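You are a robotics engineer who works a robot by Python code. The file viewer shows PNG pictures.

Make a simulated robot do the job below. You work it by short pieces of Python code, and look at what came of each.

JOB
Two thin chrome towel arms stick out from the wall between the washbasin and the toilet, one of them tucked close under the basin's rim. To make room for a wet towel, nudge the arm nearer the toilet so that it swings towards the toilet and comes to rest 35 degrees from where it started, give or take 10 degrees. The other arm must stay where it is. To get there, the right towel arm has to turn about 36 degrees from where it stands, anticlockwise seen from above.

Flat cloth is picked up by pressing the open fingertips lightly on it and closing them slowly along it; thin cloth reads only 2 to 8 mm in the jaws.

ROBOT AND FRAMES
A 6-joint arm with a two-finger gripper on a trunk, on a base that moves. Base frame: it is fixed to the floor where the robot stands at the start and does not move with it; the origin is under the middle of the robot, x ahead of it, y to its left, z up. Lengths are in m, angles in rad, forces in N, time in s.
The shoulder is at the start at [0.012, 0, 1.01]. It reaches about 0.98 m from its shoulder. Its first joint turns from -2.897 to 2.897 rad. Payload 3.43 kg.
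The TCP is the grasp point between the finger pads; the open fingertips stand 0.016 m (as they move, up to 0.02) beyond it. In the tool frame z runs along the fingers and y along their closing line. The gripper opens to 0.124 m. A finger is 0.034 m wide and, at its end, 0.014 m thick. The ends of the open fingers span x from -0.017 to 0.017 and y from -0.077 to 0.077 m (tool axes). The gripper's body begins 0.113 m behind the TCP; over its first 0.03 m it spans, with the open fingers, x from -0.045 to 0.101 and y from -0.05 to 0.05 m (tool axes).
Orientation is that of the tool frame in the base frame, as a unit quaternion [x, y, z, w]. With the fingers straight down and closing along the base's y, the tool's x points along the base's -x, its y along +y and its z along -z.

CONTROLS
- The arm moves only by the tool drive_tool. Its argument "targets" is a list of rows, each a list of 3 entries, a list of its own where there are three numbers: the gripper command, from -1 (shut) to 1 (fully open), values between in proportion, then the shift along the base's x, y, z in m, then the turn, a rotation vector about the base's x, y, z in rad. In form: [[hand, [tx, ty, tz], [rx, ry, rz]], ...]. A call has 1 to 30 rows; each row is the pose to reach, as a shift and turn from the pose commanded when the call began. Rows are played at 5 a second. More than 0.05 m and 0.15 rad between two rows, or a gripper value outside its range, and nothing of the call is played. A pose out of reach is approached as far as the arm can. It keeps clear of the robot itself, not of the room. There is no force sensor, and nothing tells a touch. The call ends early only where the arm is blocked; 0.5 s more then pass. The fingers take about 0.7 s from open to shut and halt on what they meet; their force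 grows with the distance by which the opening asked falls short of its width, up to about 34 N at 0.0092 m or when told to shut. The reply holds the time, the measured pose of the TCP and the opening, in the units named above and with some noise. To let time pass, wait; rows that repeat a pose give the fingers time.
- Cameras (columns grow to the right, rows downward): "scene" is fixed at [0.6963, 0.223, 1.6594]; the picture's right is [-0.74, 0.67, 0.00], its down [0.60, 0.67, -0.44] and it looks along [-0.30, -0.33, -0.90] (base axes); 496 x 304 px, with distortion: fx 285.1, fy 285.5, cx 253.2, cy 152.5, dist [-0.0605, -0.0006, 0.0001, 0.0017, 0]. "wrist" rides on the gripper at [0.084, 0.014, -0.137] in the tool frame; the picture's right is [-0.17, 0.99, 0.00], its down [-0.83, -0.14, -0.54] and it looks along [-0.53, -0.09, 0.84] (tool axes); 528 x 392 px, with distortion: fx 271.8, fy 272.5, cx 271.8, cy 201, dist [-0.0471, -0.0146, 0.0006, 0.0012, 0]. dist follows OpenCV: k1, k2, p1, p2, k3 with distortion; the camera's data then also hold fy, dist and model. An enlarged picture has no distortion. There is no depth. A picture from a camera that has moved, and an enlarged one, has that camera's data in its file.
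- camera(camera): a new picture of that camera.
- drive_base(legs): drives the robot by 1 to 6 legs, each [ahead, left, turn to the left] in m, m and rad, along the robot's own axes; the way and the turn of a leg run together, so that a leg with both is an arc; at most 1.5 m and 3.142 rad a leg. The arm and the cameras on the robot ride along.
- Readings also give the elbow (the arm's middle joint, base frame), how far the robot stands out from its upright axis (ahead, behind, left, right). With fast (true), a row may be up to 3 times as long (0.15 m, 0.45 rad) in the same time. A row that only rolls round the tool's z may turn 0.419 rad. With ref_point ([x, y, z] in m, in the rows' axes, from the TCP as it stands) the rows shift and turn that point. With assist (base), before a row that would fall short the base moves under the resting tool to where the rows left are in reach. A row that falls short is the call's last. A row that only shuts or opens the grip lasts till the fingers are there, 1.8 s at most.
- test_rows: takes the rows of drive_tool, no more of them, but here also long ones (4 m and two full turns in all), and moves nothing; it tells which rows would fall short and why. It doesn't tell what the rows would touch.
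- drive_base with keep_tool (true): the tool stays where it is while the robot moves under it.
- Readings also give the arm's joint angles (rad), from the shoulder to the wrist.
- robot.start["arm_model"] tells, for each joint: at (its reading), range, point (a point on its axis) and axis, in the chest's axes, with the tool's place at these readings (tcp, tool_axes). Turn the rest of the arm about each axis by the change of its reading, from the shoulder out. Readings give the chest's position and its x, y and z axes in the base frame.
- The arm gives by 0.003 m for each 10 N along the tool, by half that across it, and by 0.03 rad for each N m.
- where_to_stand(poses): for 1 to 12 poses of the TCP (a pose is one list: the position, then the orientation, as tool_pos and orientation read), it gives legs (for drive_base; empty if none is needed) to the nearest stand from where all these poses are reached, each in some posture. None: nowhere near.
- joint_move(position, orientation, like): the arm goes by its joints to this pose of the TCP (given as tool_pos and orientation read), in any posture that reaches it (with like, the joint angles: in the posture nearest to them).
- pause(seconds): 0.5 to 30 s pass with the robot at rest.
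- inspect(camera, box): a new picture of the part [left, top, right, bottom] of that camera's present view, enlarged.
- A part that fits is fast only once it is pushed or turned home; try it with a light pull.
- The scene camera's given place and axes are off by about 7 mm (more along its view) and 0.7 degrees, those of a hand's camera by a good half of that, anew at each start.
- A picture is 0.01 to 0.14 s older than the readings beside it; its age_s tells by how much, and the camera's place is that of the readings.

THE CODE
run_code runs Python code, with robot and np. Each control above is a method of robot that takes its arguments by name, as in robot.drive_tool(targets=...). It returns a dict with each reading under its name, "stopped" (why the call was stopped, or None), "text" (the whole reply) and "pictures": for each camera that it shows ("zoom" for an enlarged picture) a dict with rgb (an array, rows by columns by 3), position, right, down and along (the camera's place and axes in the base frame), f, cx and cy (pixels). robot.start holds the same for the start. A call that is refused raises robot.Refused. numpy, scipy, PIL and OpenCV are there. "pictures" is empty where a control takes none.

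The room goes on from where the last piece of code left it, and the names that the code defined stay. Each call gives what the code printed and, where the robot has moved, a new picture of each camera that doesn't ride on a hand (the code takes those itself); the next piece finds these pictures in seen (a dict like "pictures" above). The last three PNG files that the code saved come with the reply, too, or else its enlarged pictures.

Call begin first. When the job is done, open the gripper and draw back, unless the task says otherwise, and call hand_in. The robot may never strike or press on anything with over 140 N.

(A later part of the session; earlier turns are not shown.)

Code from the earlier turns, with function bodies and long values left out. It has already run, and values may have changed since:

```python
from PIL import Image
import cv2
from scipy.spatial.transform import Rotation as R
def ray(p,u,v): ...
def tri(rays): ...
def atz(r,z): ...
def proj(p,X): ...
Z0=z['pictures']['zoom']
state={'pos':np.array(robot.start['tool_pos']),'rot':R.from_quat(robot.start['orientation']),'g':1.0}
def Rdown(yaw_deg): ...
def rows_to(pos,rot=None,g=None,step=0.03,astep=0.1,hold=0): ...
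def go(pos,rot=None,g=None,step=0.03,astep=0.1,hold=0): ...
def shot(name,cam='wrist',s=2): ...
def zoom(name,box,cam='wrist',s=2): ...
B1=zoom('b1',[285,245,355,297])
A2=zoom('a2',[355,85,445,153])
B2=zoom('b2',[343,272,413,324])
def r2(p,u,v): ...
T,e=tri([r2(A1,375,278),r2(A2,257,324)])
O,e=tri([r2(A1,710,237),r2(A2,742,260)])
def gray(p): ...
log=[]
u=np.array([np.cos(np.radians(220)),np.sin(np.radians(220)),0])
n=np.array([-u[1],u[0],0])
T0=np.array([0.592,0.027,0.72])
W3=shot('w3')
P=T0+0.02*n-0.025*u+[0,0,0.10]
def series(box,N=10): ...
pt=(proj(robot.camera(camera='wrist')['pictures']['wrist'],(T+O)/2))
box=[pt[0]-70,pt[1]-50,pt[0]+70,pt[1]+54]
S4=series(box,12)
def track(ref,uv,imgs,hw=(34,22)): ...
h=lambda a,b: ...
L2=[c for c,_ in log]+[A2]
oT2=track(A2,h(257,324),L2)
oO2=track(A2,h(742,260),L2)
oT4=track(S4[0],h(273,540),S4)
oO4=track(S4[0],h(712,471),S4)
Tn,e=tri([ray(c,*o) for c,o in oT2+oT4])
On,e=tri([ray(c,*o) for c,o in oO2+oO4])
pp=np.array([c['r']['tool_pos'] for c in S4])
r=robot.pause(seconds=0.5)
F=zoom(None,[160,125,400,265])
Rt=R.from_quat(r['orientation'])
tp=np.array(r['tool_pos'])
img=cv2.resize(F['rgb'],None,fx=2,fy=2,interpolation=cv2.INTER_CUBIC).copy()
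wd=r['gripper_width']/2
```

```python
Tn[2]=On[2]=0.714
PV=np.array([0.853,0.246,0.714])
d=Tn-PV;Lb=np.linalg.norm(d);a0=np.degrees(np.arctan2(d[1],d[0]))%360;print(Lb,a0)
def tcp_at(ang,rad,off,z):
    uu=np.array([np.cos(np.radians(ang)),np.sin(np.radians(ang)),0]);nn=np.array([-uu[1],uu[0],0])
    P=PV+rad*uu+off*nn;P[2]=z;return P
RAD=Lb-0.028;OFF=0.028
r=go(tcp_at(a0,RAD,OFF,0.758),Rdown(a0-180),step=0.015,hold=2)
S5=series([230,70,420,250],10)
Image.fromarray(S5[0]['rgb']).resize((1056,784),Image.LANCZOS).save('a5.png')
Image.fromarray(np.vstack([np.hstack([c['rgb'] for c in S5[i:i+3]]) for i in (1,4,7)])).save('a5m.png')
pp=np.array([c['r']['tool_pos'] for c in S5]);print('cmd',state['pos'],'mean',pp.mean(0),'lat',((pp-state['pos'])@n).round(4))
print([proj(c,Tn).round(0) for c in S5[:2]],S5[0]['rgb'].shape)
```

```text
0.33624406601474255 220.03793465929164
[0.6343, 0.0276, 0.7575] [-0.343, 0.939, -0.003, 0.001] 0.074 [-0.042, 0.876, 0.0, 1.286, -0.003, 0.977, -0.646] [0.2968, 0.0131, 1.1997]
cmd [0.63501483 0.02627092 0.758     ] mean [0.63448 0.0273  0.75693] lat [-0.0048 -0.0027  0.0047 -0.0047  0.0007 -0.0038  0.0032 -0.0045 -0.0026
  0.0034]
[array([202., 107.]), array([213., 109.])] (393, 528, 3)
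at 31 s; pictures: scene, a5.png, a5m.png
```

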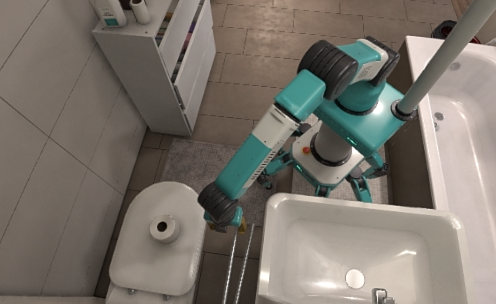

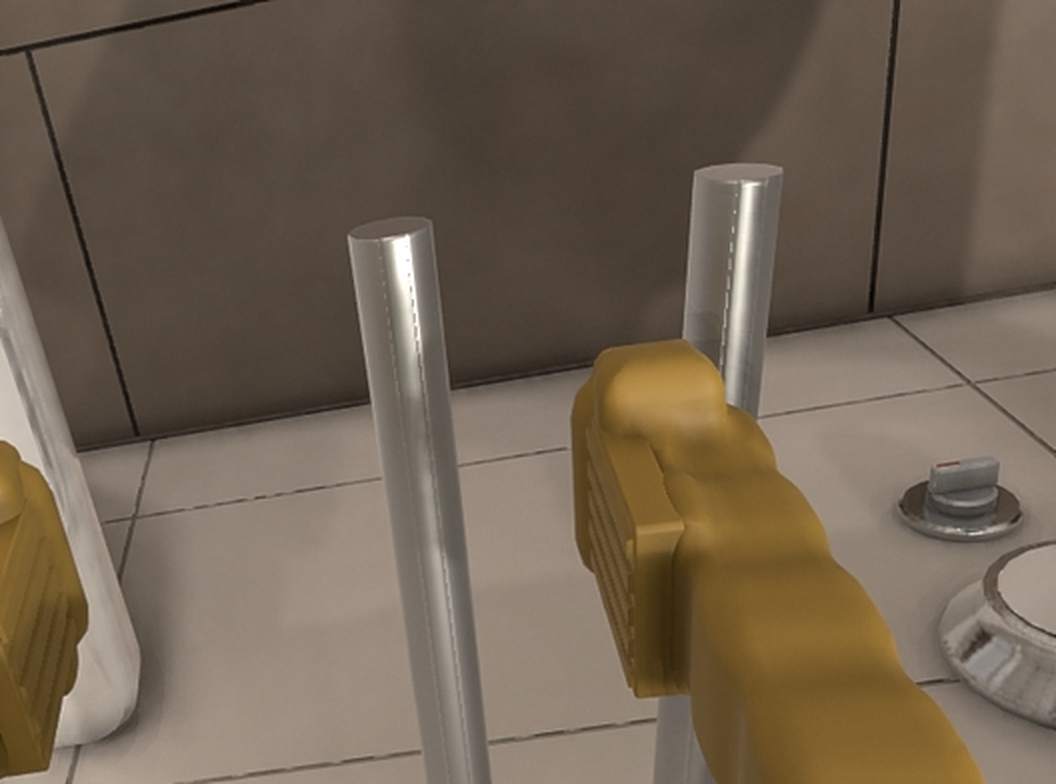

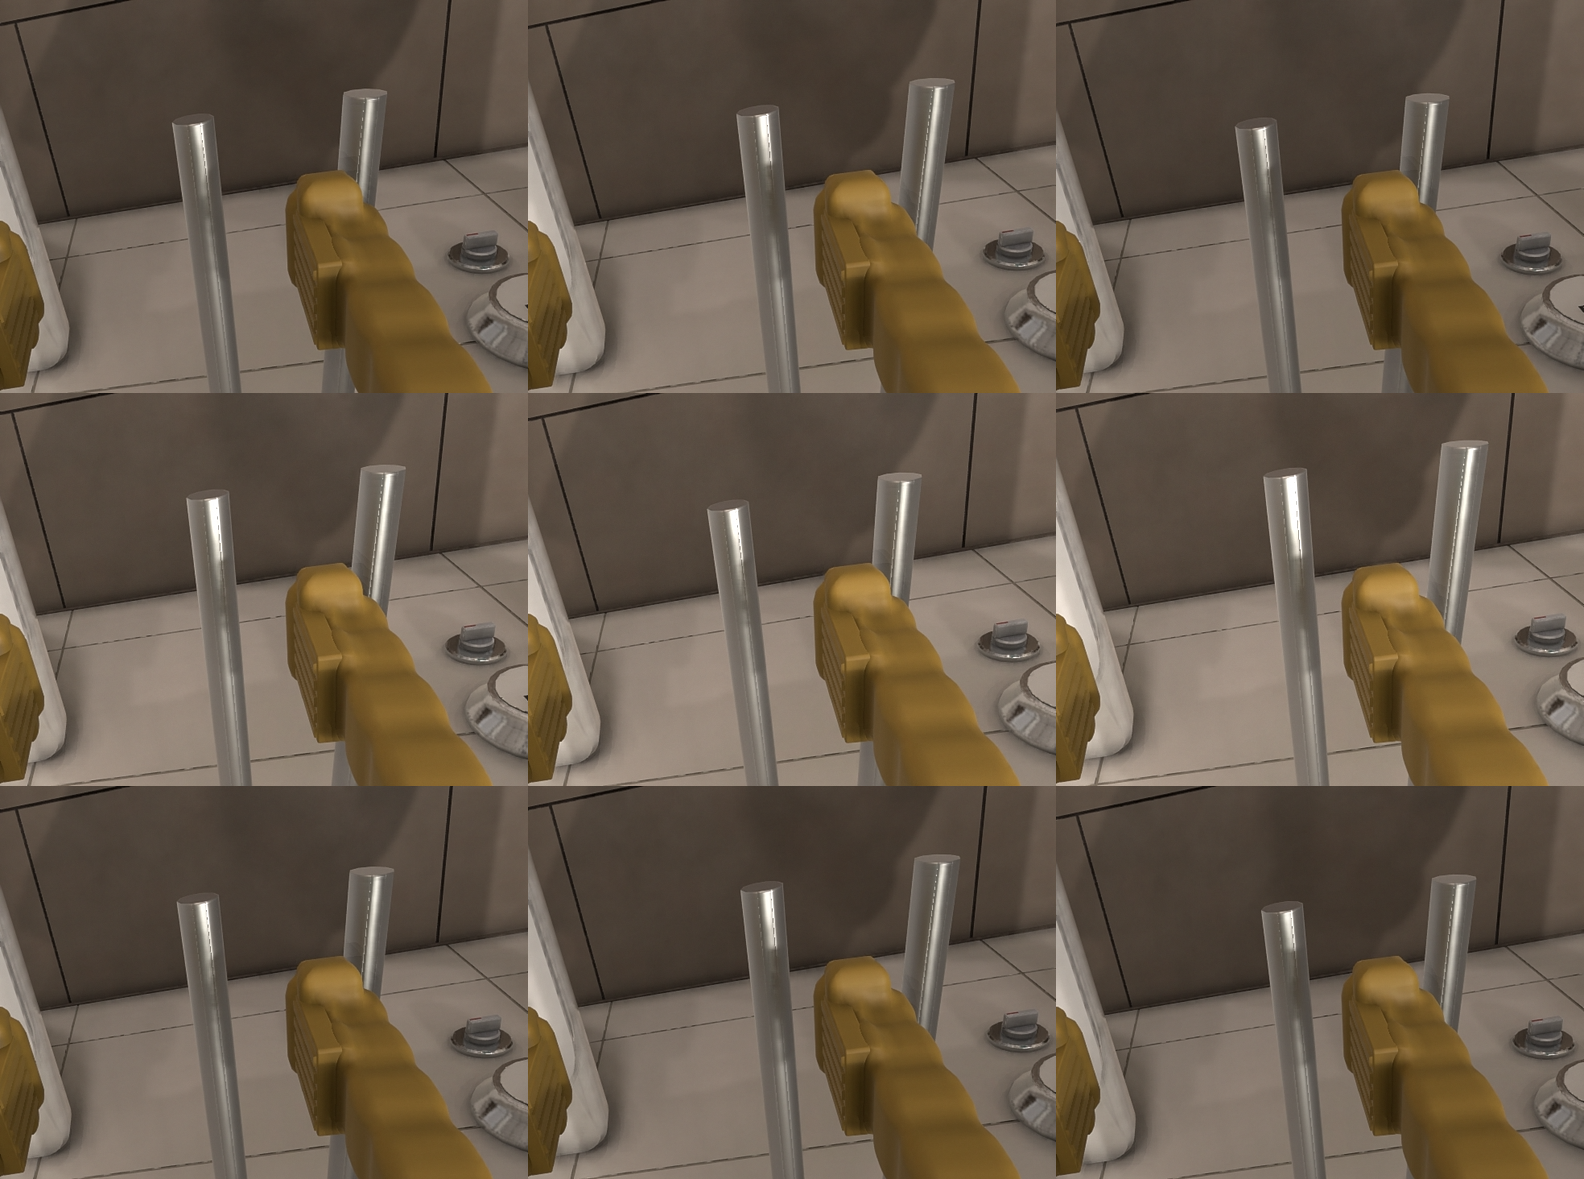

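```python
oT5=track(S5[0],h(390,228),S5,hw=(28,18));oO5=track(S5[0],h(738,172),S5,hw=(28,18))
print(len(oT5),len(oO5))
T5,e=tri([ray(c,*o) for c,o in oT2+oT4+oT5]);O5,e=tri([ray(c,*o) for c,o in oO2+oO4+oO5]);print(T5,O5)
# depth from apparent separation
for a,b,nm in ((oT2,oO2,'2'),(oT4,oO4,'4'),(oT5,oO5,'5')):
    print(nm,[round(np.mean([np.linalg.norm(atz(ray(c,*o),zz)-atz(ray(c2,*o2),zz)) for (c,o),(c2,o2) in zip(a,b)]),4) for zz in (0.705,0.714,0.723)])
c=S5[0];img=cv2.resize(c['rgb'],None,fx=2,fy=2,interpolation=cv2.INTER_CUBIC).copy()
dz=0.758-0.717
for obs,ang,col in ((oT5,220,(255,0,0)),(oO5,216,(0,255,255))):
  uu=np.array([np.cos(np.radians(ang)),np.sin(np.radians(ang)),0]);nn=np.array([-uu[1],uu[0],0])
  for cc,o in obs:
    X=atz(ray(cc,*o),0.714)+[0,0,dz]
    for s in (-1,1):
        a=proj(cc,X+s*0.0063*nn)*2;b=proj(cc,X+s*0.0063*nn-0.06*uu)*2
        cv2.line(img,tuple(np.int32(a)),tuple(np.int32(b)),col,1)
Image.fromarray(img).save('ov.png')
```

```text
10 10
[0.5951604  0.02801537 0.71650072] [0.56221038 0.06816246 0.71625915]
2 [np.float64(0.0539), np.float64(0.0525), np.float64(0.0511)]
4 [np.float64(0.0542), np.float64(0.0523), np.float64(0.0503)]
5 [np.float64(0.055), np.float64(0.0523), np.float64(0.0497)]
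at 31 s; pictures: ov.png
```

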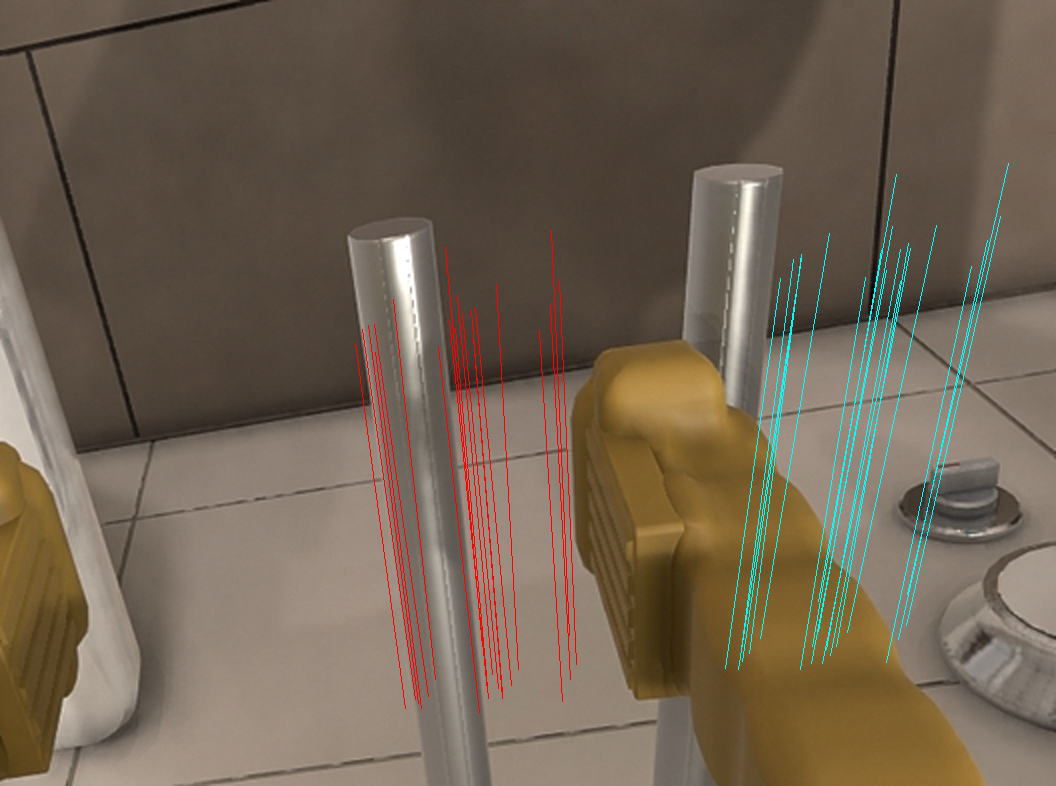

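```python
def play(poses):
    rows=[[state['g'],(np.array(P)-state['pos']).tolist(),(Rr*state['rot'].inv()).as_rotvec().tolist()] for P,Rr in poses]
    r=robot.drive_tool(targets=rows)
    state.update(pos=np.array(poses[-1][0]),rot=poses[-1][1])
    if r['stopped']:
        print('STOPPED',r['stopped']);state.update(pos=np.array(r['tool_pos']),rot=R.from_quat(r['orientation']))
    print(r['time_s'],r['tool_pos'],state['pos'].round(4),r['orientation'],r['gripper_width'])
    return r
ZP=0.719
poses=[(tcp_at(a0,RAD,o,zz),Rdown(a0-180)) for o,zz in ((0.030,0.750),(0.030,0.741),(0.030,0.733),(0.031,0.725),(0.033,ZP))]
poses+=[(tcp_at(a0+k,RAD,0.033,ZP),Rdown(a0+k-180)) for k in np.arange(1,10.1,1.0)]
r=play(poses)
W6=shot('w6')
Z6=zoom('z6',[180,200,320,304],cam='scene')
```

```text
34.2 [0.687, -0.006, 0.7195] [ 0.6803 -0.0115  0.719 ] [-0.427, 0.904, 0.0, 0.001] 0.074
at 34 s; pictures: scene, w6.png, z6.png
```

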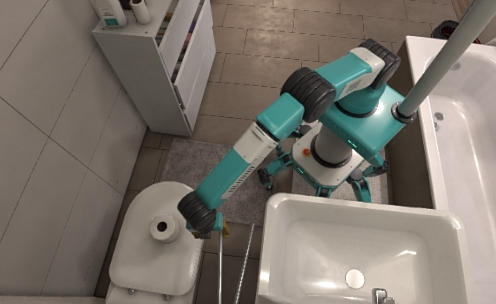

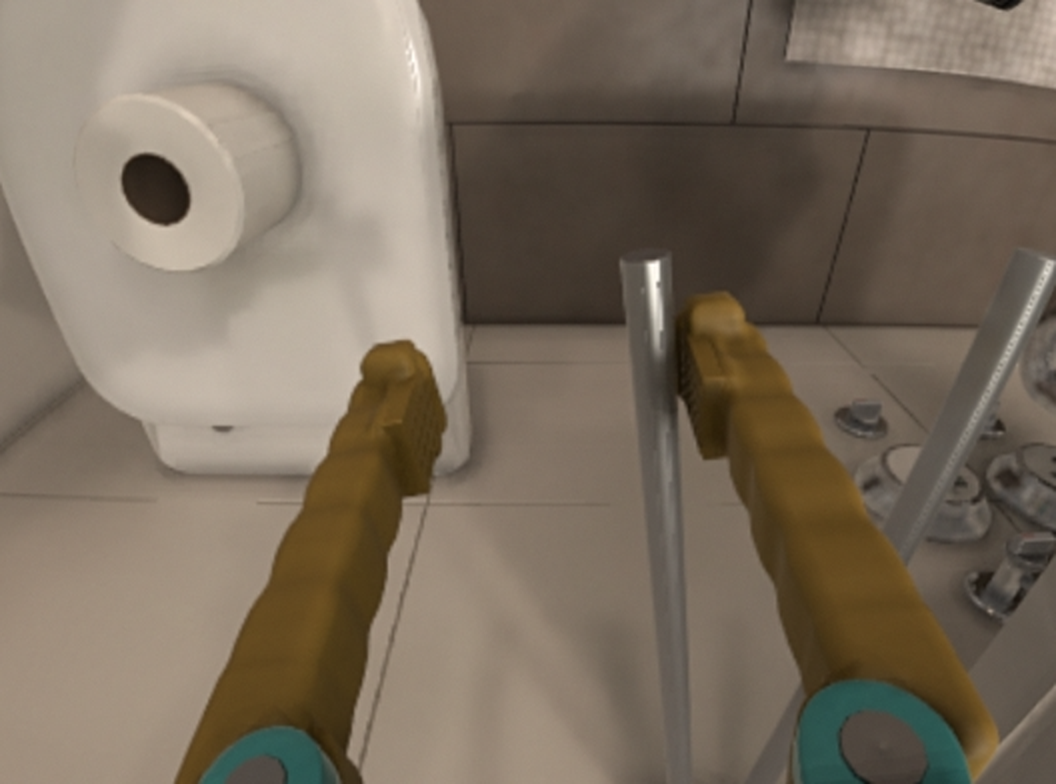

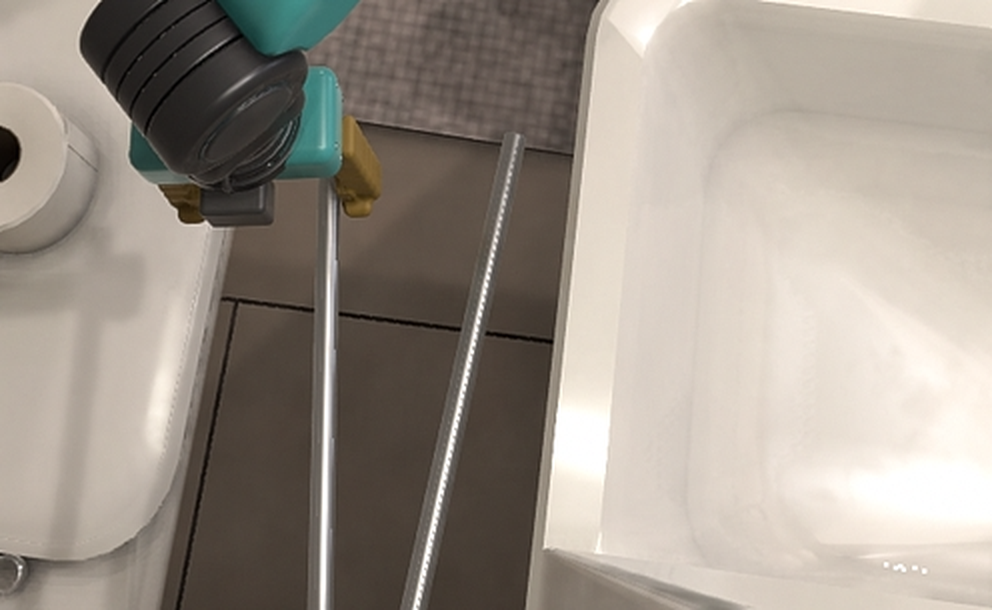

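```python
def sang(p,a,b,z=0.715):
    d=atz(r2(p,*a),z)-atz(r2(p,*b),z);return np.degrees(np.arctan2(d[1],d[0]))%360
print('now',sang(Z6,(327,190),(320,608))-219.56,'other',sang(Z6,(515,136),(412,608)))
def mk(poses): return [[state['g'],(np.array(P)-state['pos']).tolist(),(Rr*state['rot'].inv()).as_rotvec().tolist()] for P,Rr in poses]
poses=[(tcp_at(a0+k,RAD,0.033,ZP),Rdown(a0+k-180)) for k in np.arange(11,35.1,1.0)]
print(robot.test_rows(targets=mk(poses))['text']);print(poses[-1][0]);print(r['text'])
```

```text
now 10.249345952862313 other 215.46039943928992
would fall short: row 12, 13, 14, 15, 16, 17, 18, 19, 20, 21, 22, 23, 24, 25 (row 12: the arm is stretched; short by 0.004 m and 0.0 rad; no clear posture reaches the last pose from here; it does with the base 0.2 m ahead and 0.0 to the left; it does with the tool turned by [-0.14, -0.506, 0.0] rad about the base axes; with assist the robot looks for a place from which the rows are in reach)
[ 0.80529891 -0.06031358  0.719     ]
time_s: 34.2
tool_pos: [0.687, -0.006, 0.7195]
orientation: [-0.427, 0.904, 0.0, 0.001]
gripper_width: 0.074
joint angles: [0.019, 1.107, 0.0, 0.963, 0.002, 1.068, -0.894]
elbow: [0.329, -0.0032, 1.128]
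joints allow a turn about the tool's z of: [3.84, -2.094]
robot x, y, heading: [-0.0089, -0.0022, 0.007]
stands out: [0.746, 0.304, 0.376, 0.367]
chest position: [-0.0085, 0.0001, 1.0105]
chest axes: [[1.0, 0.0087, 0.0001], [-0.0087, 1.0, 0.0007], [-0.0001, -0.0007, 1.0]]
at 34 s; pictures: scene
```

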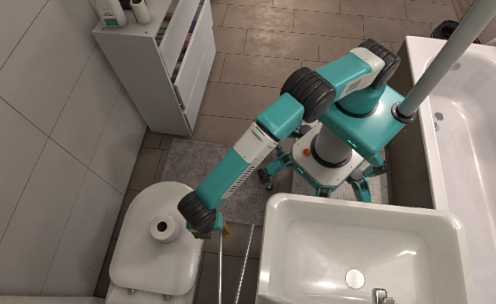

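```python
def pose_at(k,back=0.0,up=0.0):
    ang=a0+k
    uu=np.array([np.cos(np.radians(ang)),np.sin(np.radians(ang)),0]);nn=np.array([-uu[1],uu[0],0])
    f=np.clip((k-10)/22,0,1)
    Rr=R.from_rotvec(uu*np.radians(25*f))*Rdown(ang-180)
    C=PV+RAD*uu-back*nn;C[2]=0.715
    return C-Rr.apply([0,0.033,0.004-0.002*f+up]),Rr
print(pose_at(10)[0],state['pos'])
poses=[pose_at(k) for k in np.arange(11,37.1,1.0)]
t=robot.test_rows(targets=mk(poses))['text'];print(t)
if t.startswith('every'):
    r=play([pose_at(k) for k in np.arange(11,26.1,1.0)]);print(r['joint angles'])
    W7=shot('w7')
    Z7=zoom('z7',[130,180,320,304],cam='scene')
```

```text
[ 0.68031442 -0.01145503  0.719     ] [ 0.68031442 -0.01145503  0.719     ]
every row is in reach
38.0 [0.7493, -0.0529, 0.7267] [ 0.7557 -0.0481  0.7277] [-0.539, 0.828, -0.132, 0.085] 0.074
[0.028, 1.121, 0.0, 0.96, -0.171, 0.782, -1.072]
at 38 s; pictures: scene, w7.png, z7.png
```

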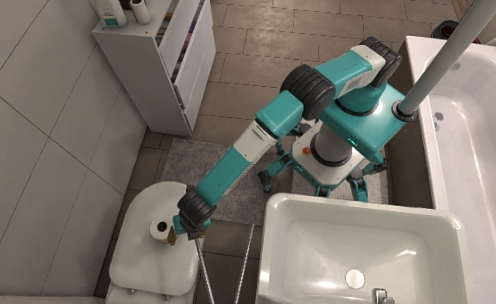

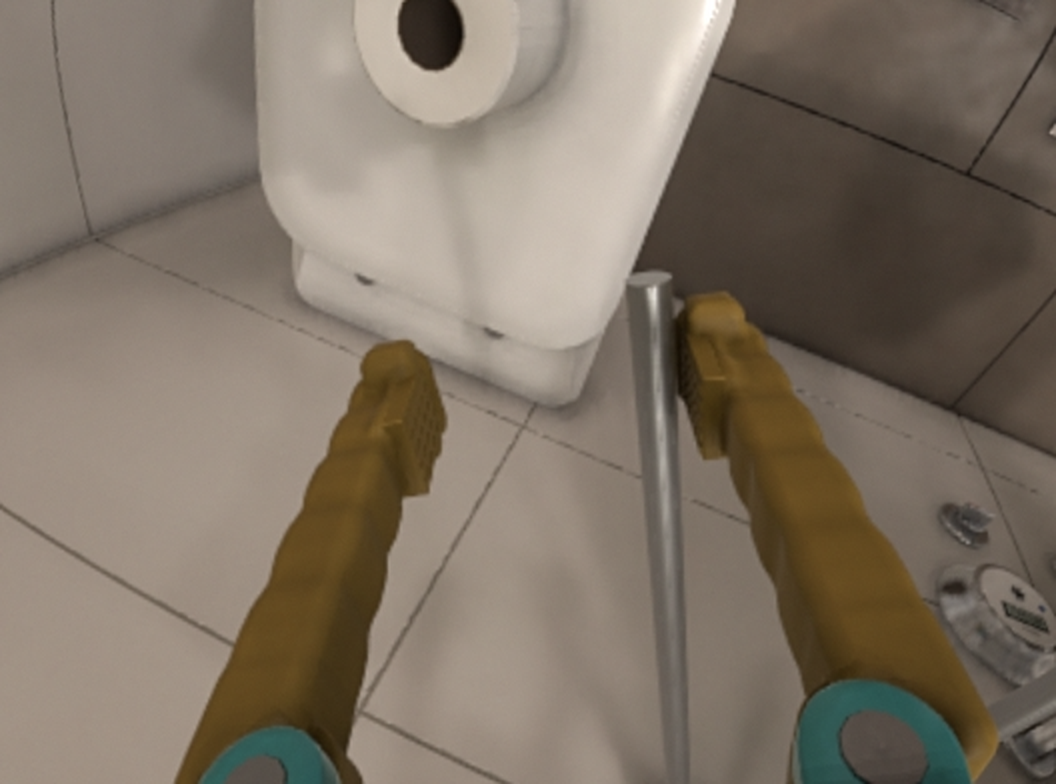

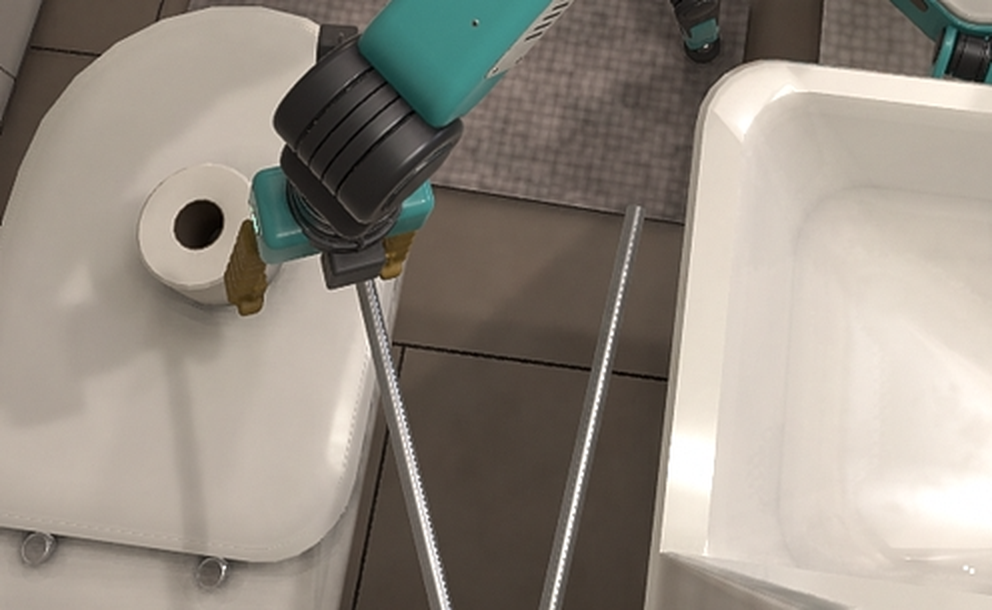

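```python
print('before',sang(Z7,(366,286),(442,608))-219.56)
r=play([pose_at(k) for k in (27,28,29,30,31,32,33,34,34.6,35)]+[pose_at(35,back=b) for b in (0.004,0.012,0.02,0.025)])
W8=shot('w8')
Z8=zoom('z8',[130,180,320,304],cam='scene')
```

```text
before 26.66505672912041
41.4 [0.7782, -0.0517, 0.7292] [ 0.7773 -0.0528  0.7308] [-0.595, 0.774, -0.172, 0.132] 0.074
at 41 s; pictures: scene, w8.png, z8.png
```

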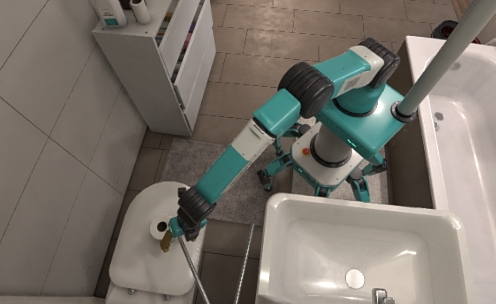

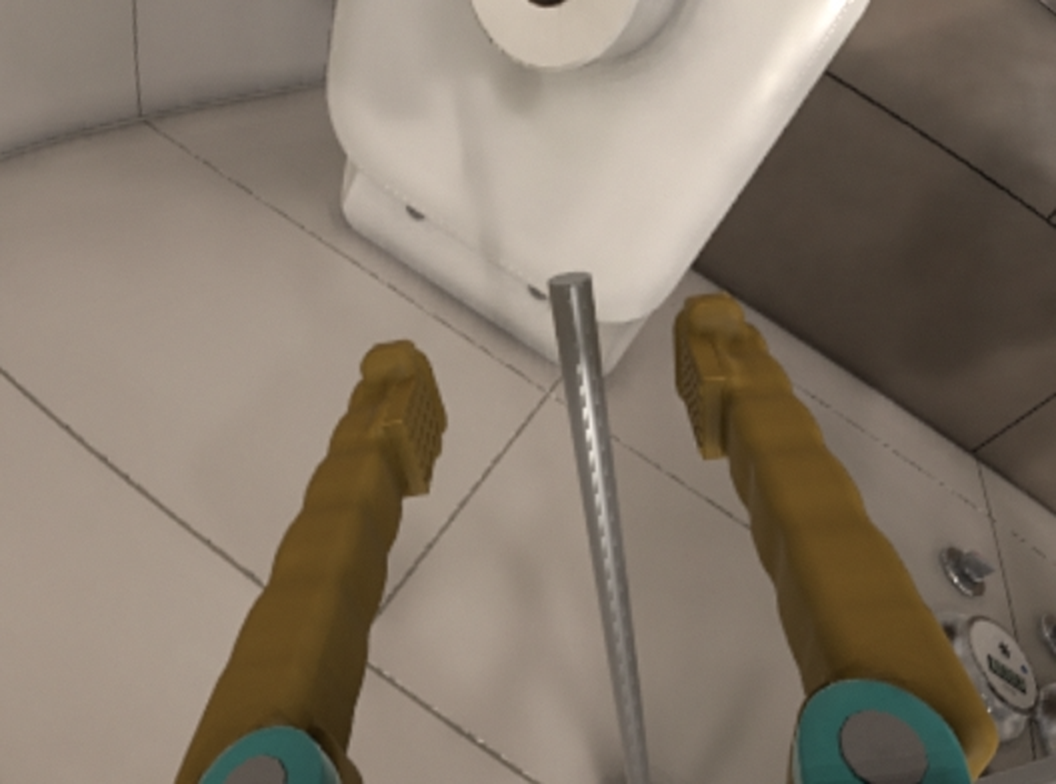

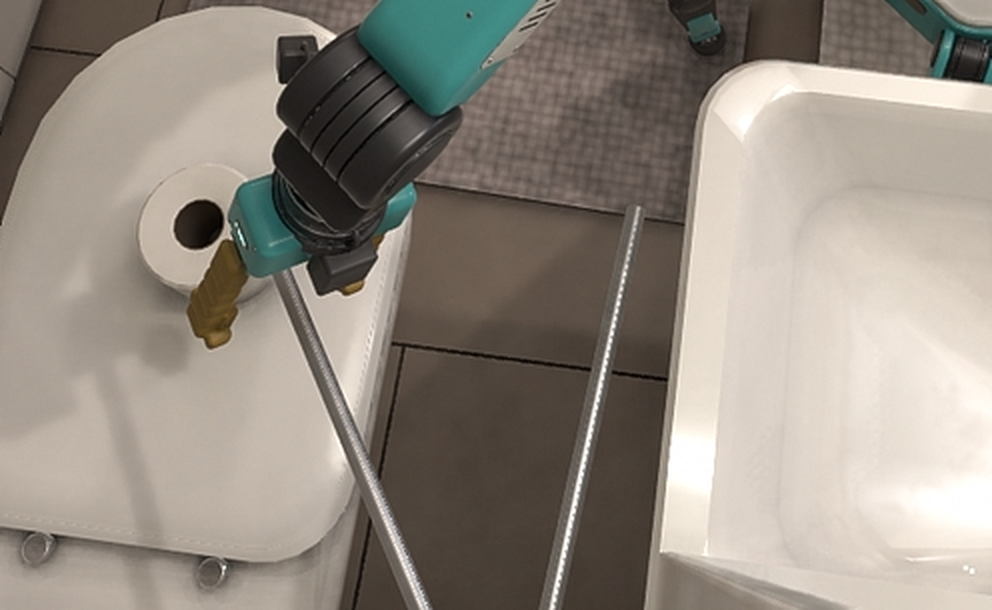

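```python
print('now',sang(Z8,(285,278),(422,608))-219.56)
r=play([pose_at(35,back=0.025,up=k) for k in (0.015,0.035,0.06,0.09,0.12)])
r=go([0.55,-0.10,1.02],Rdown(41),g=1.0)
r=go([0.45,-0.20,1.10],Rdown(20),g=1.0)
robot.pause(seconds=4)
Z9=zoom('z9',[130,180,320,304],cam='scene')
Z10=zoom('z10',[180,200,320,304],cam='scene')
W9=shot('w9')
```

```text
now 36.77128774645388
42.9 [0.7292, -0.0372, 0.8384] [ 0.7283 -0.0397  0.8395] [-0.595, 0.774, -0.172, 0.132] 0.074
[0.5466, -0.0988, 1.0183] [-0.349, 0.937, 0.002, 0.003] 0.1241 [0.185, 0.393, 0.0, 1.358, 0.003, 1.389, -0.895] [0.1714, -0.0268, 1.3086]
[0.4503, -0.2003, 1.0995] [-0.177, 0.984, -0.001, 0.001] 0.1241 [0.435, 0.176, 0.0, 1.433, 0.0, 1.531, -0.78] [0.1012, -0.0416, 1.3397]
at 51 s; pictures: scene, z9.png, z10.png, w9.png
```

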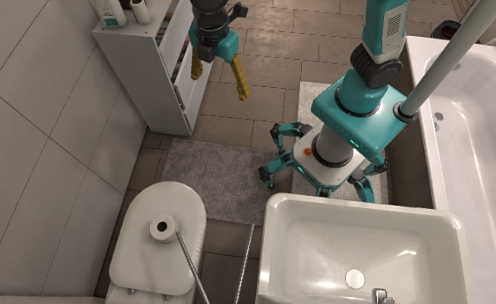

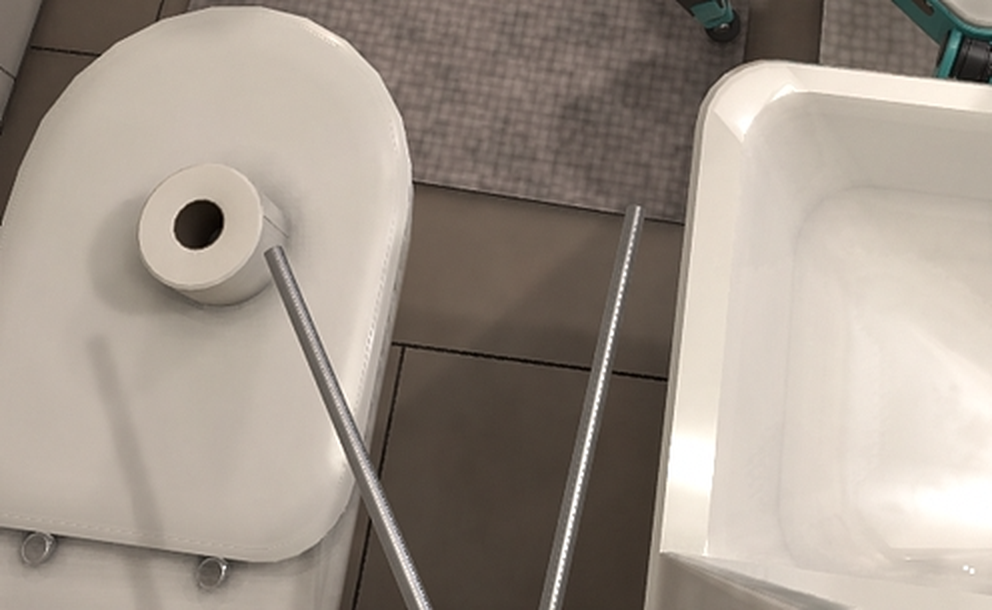

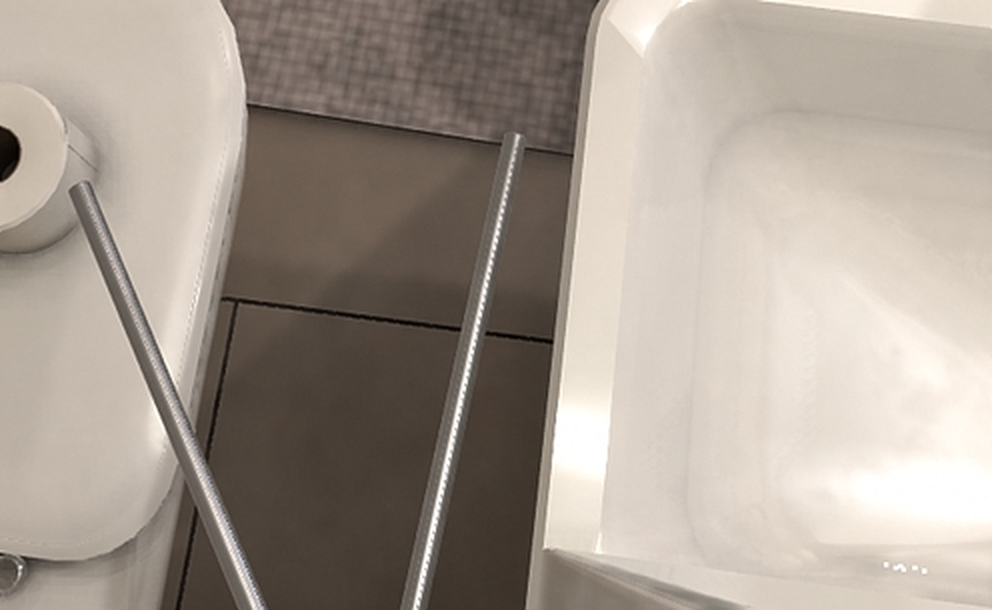

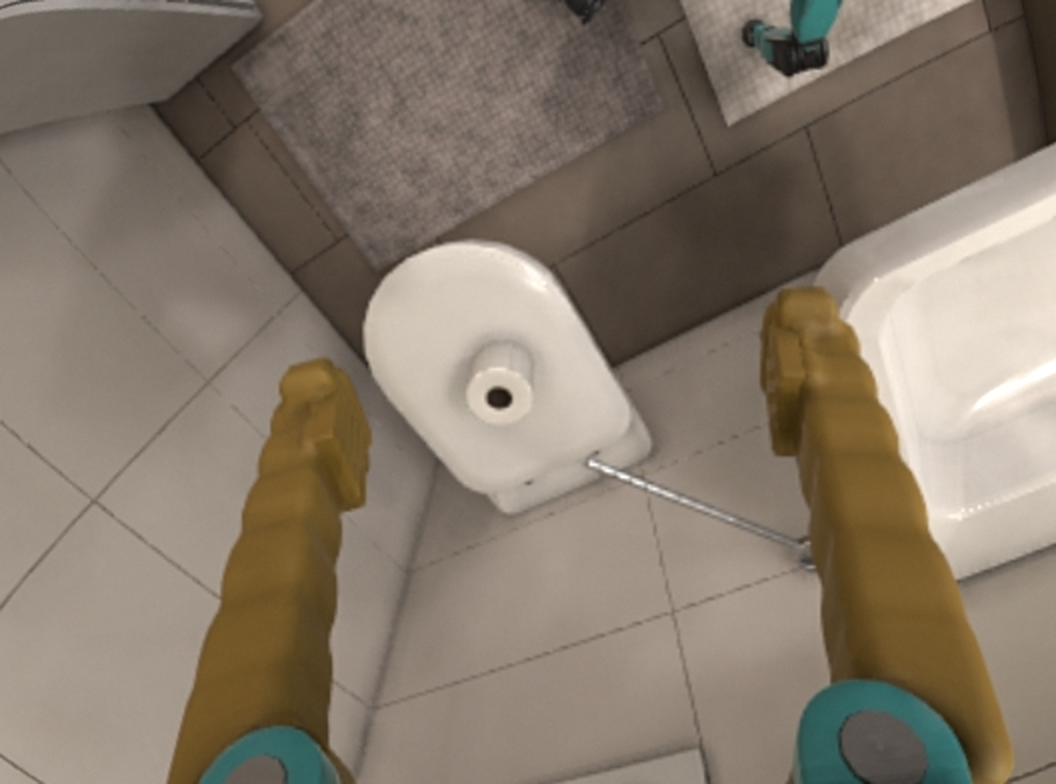

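```python
print('target',sang(Z9,(274,250),(422,608))-219.56, sang(Z10,(79,186),(256,608))-219.56)
print('other',sang(Z10,(515,136),(412,608))-215.48)
a=gray(Z0)[55:300,195:275];b=gray(Z10)[55:300,195:275]
m=cv2.matchTemplate(gray(Z10)[45:130,230:285],gray(Z0)[58:115,243:270],cv2.TM_CCOEFF_NORMED);print(cv2.minMaxLoc(m),'expected (13,13)')
```

```text
target 36.68337757271843 36.972881672539074
other -0.019600560710074433
(-0.24489234387874603, 0.9940884113311768, (5, 6), (13, 13)) expected (13,13)
at 51 s; pictures: none, as the robot has not moved
```

Request:
hand_in()

```text
Handed in.
```

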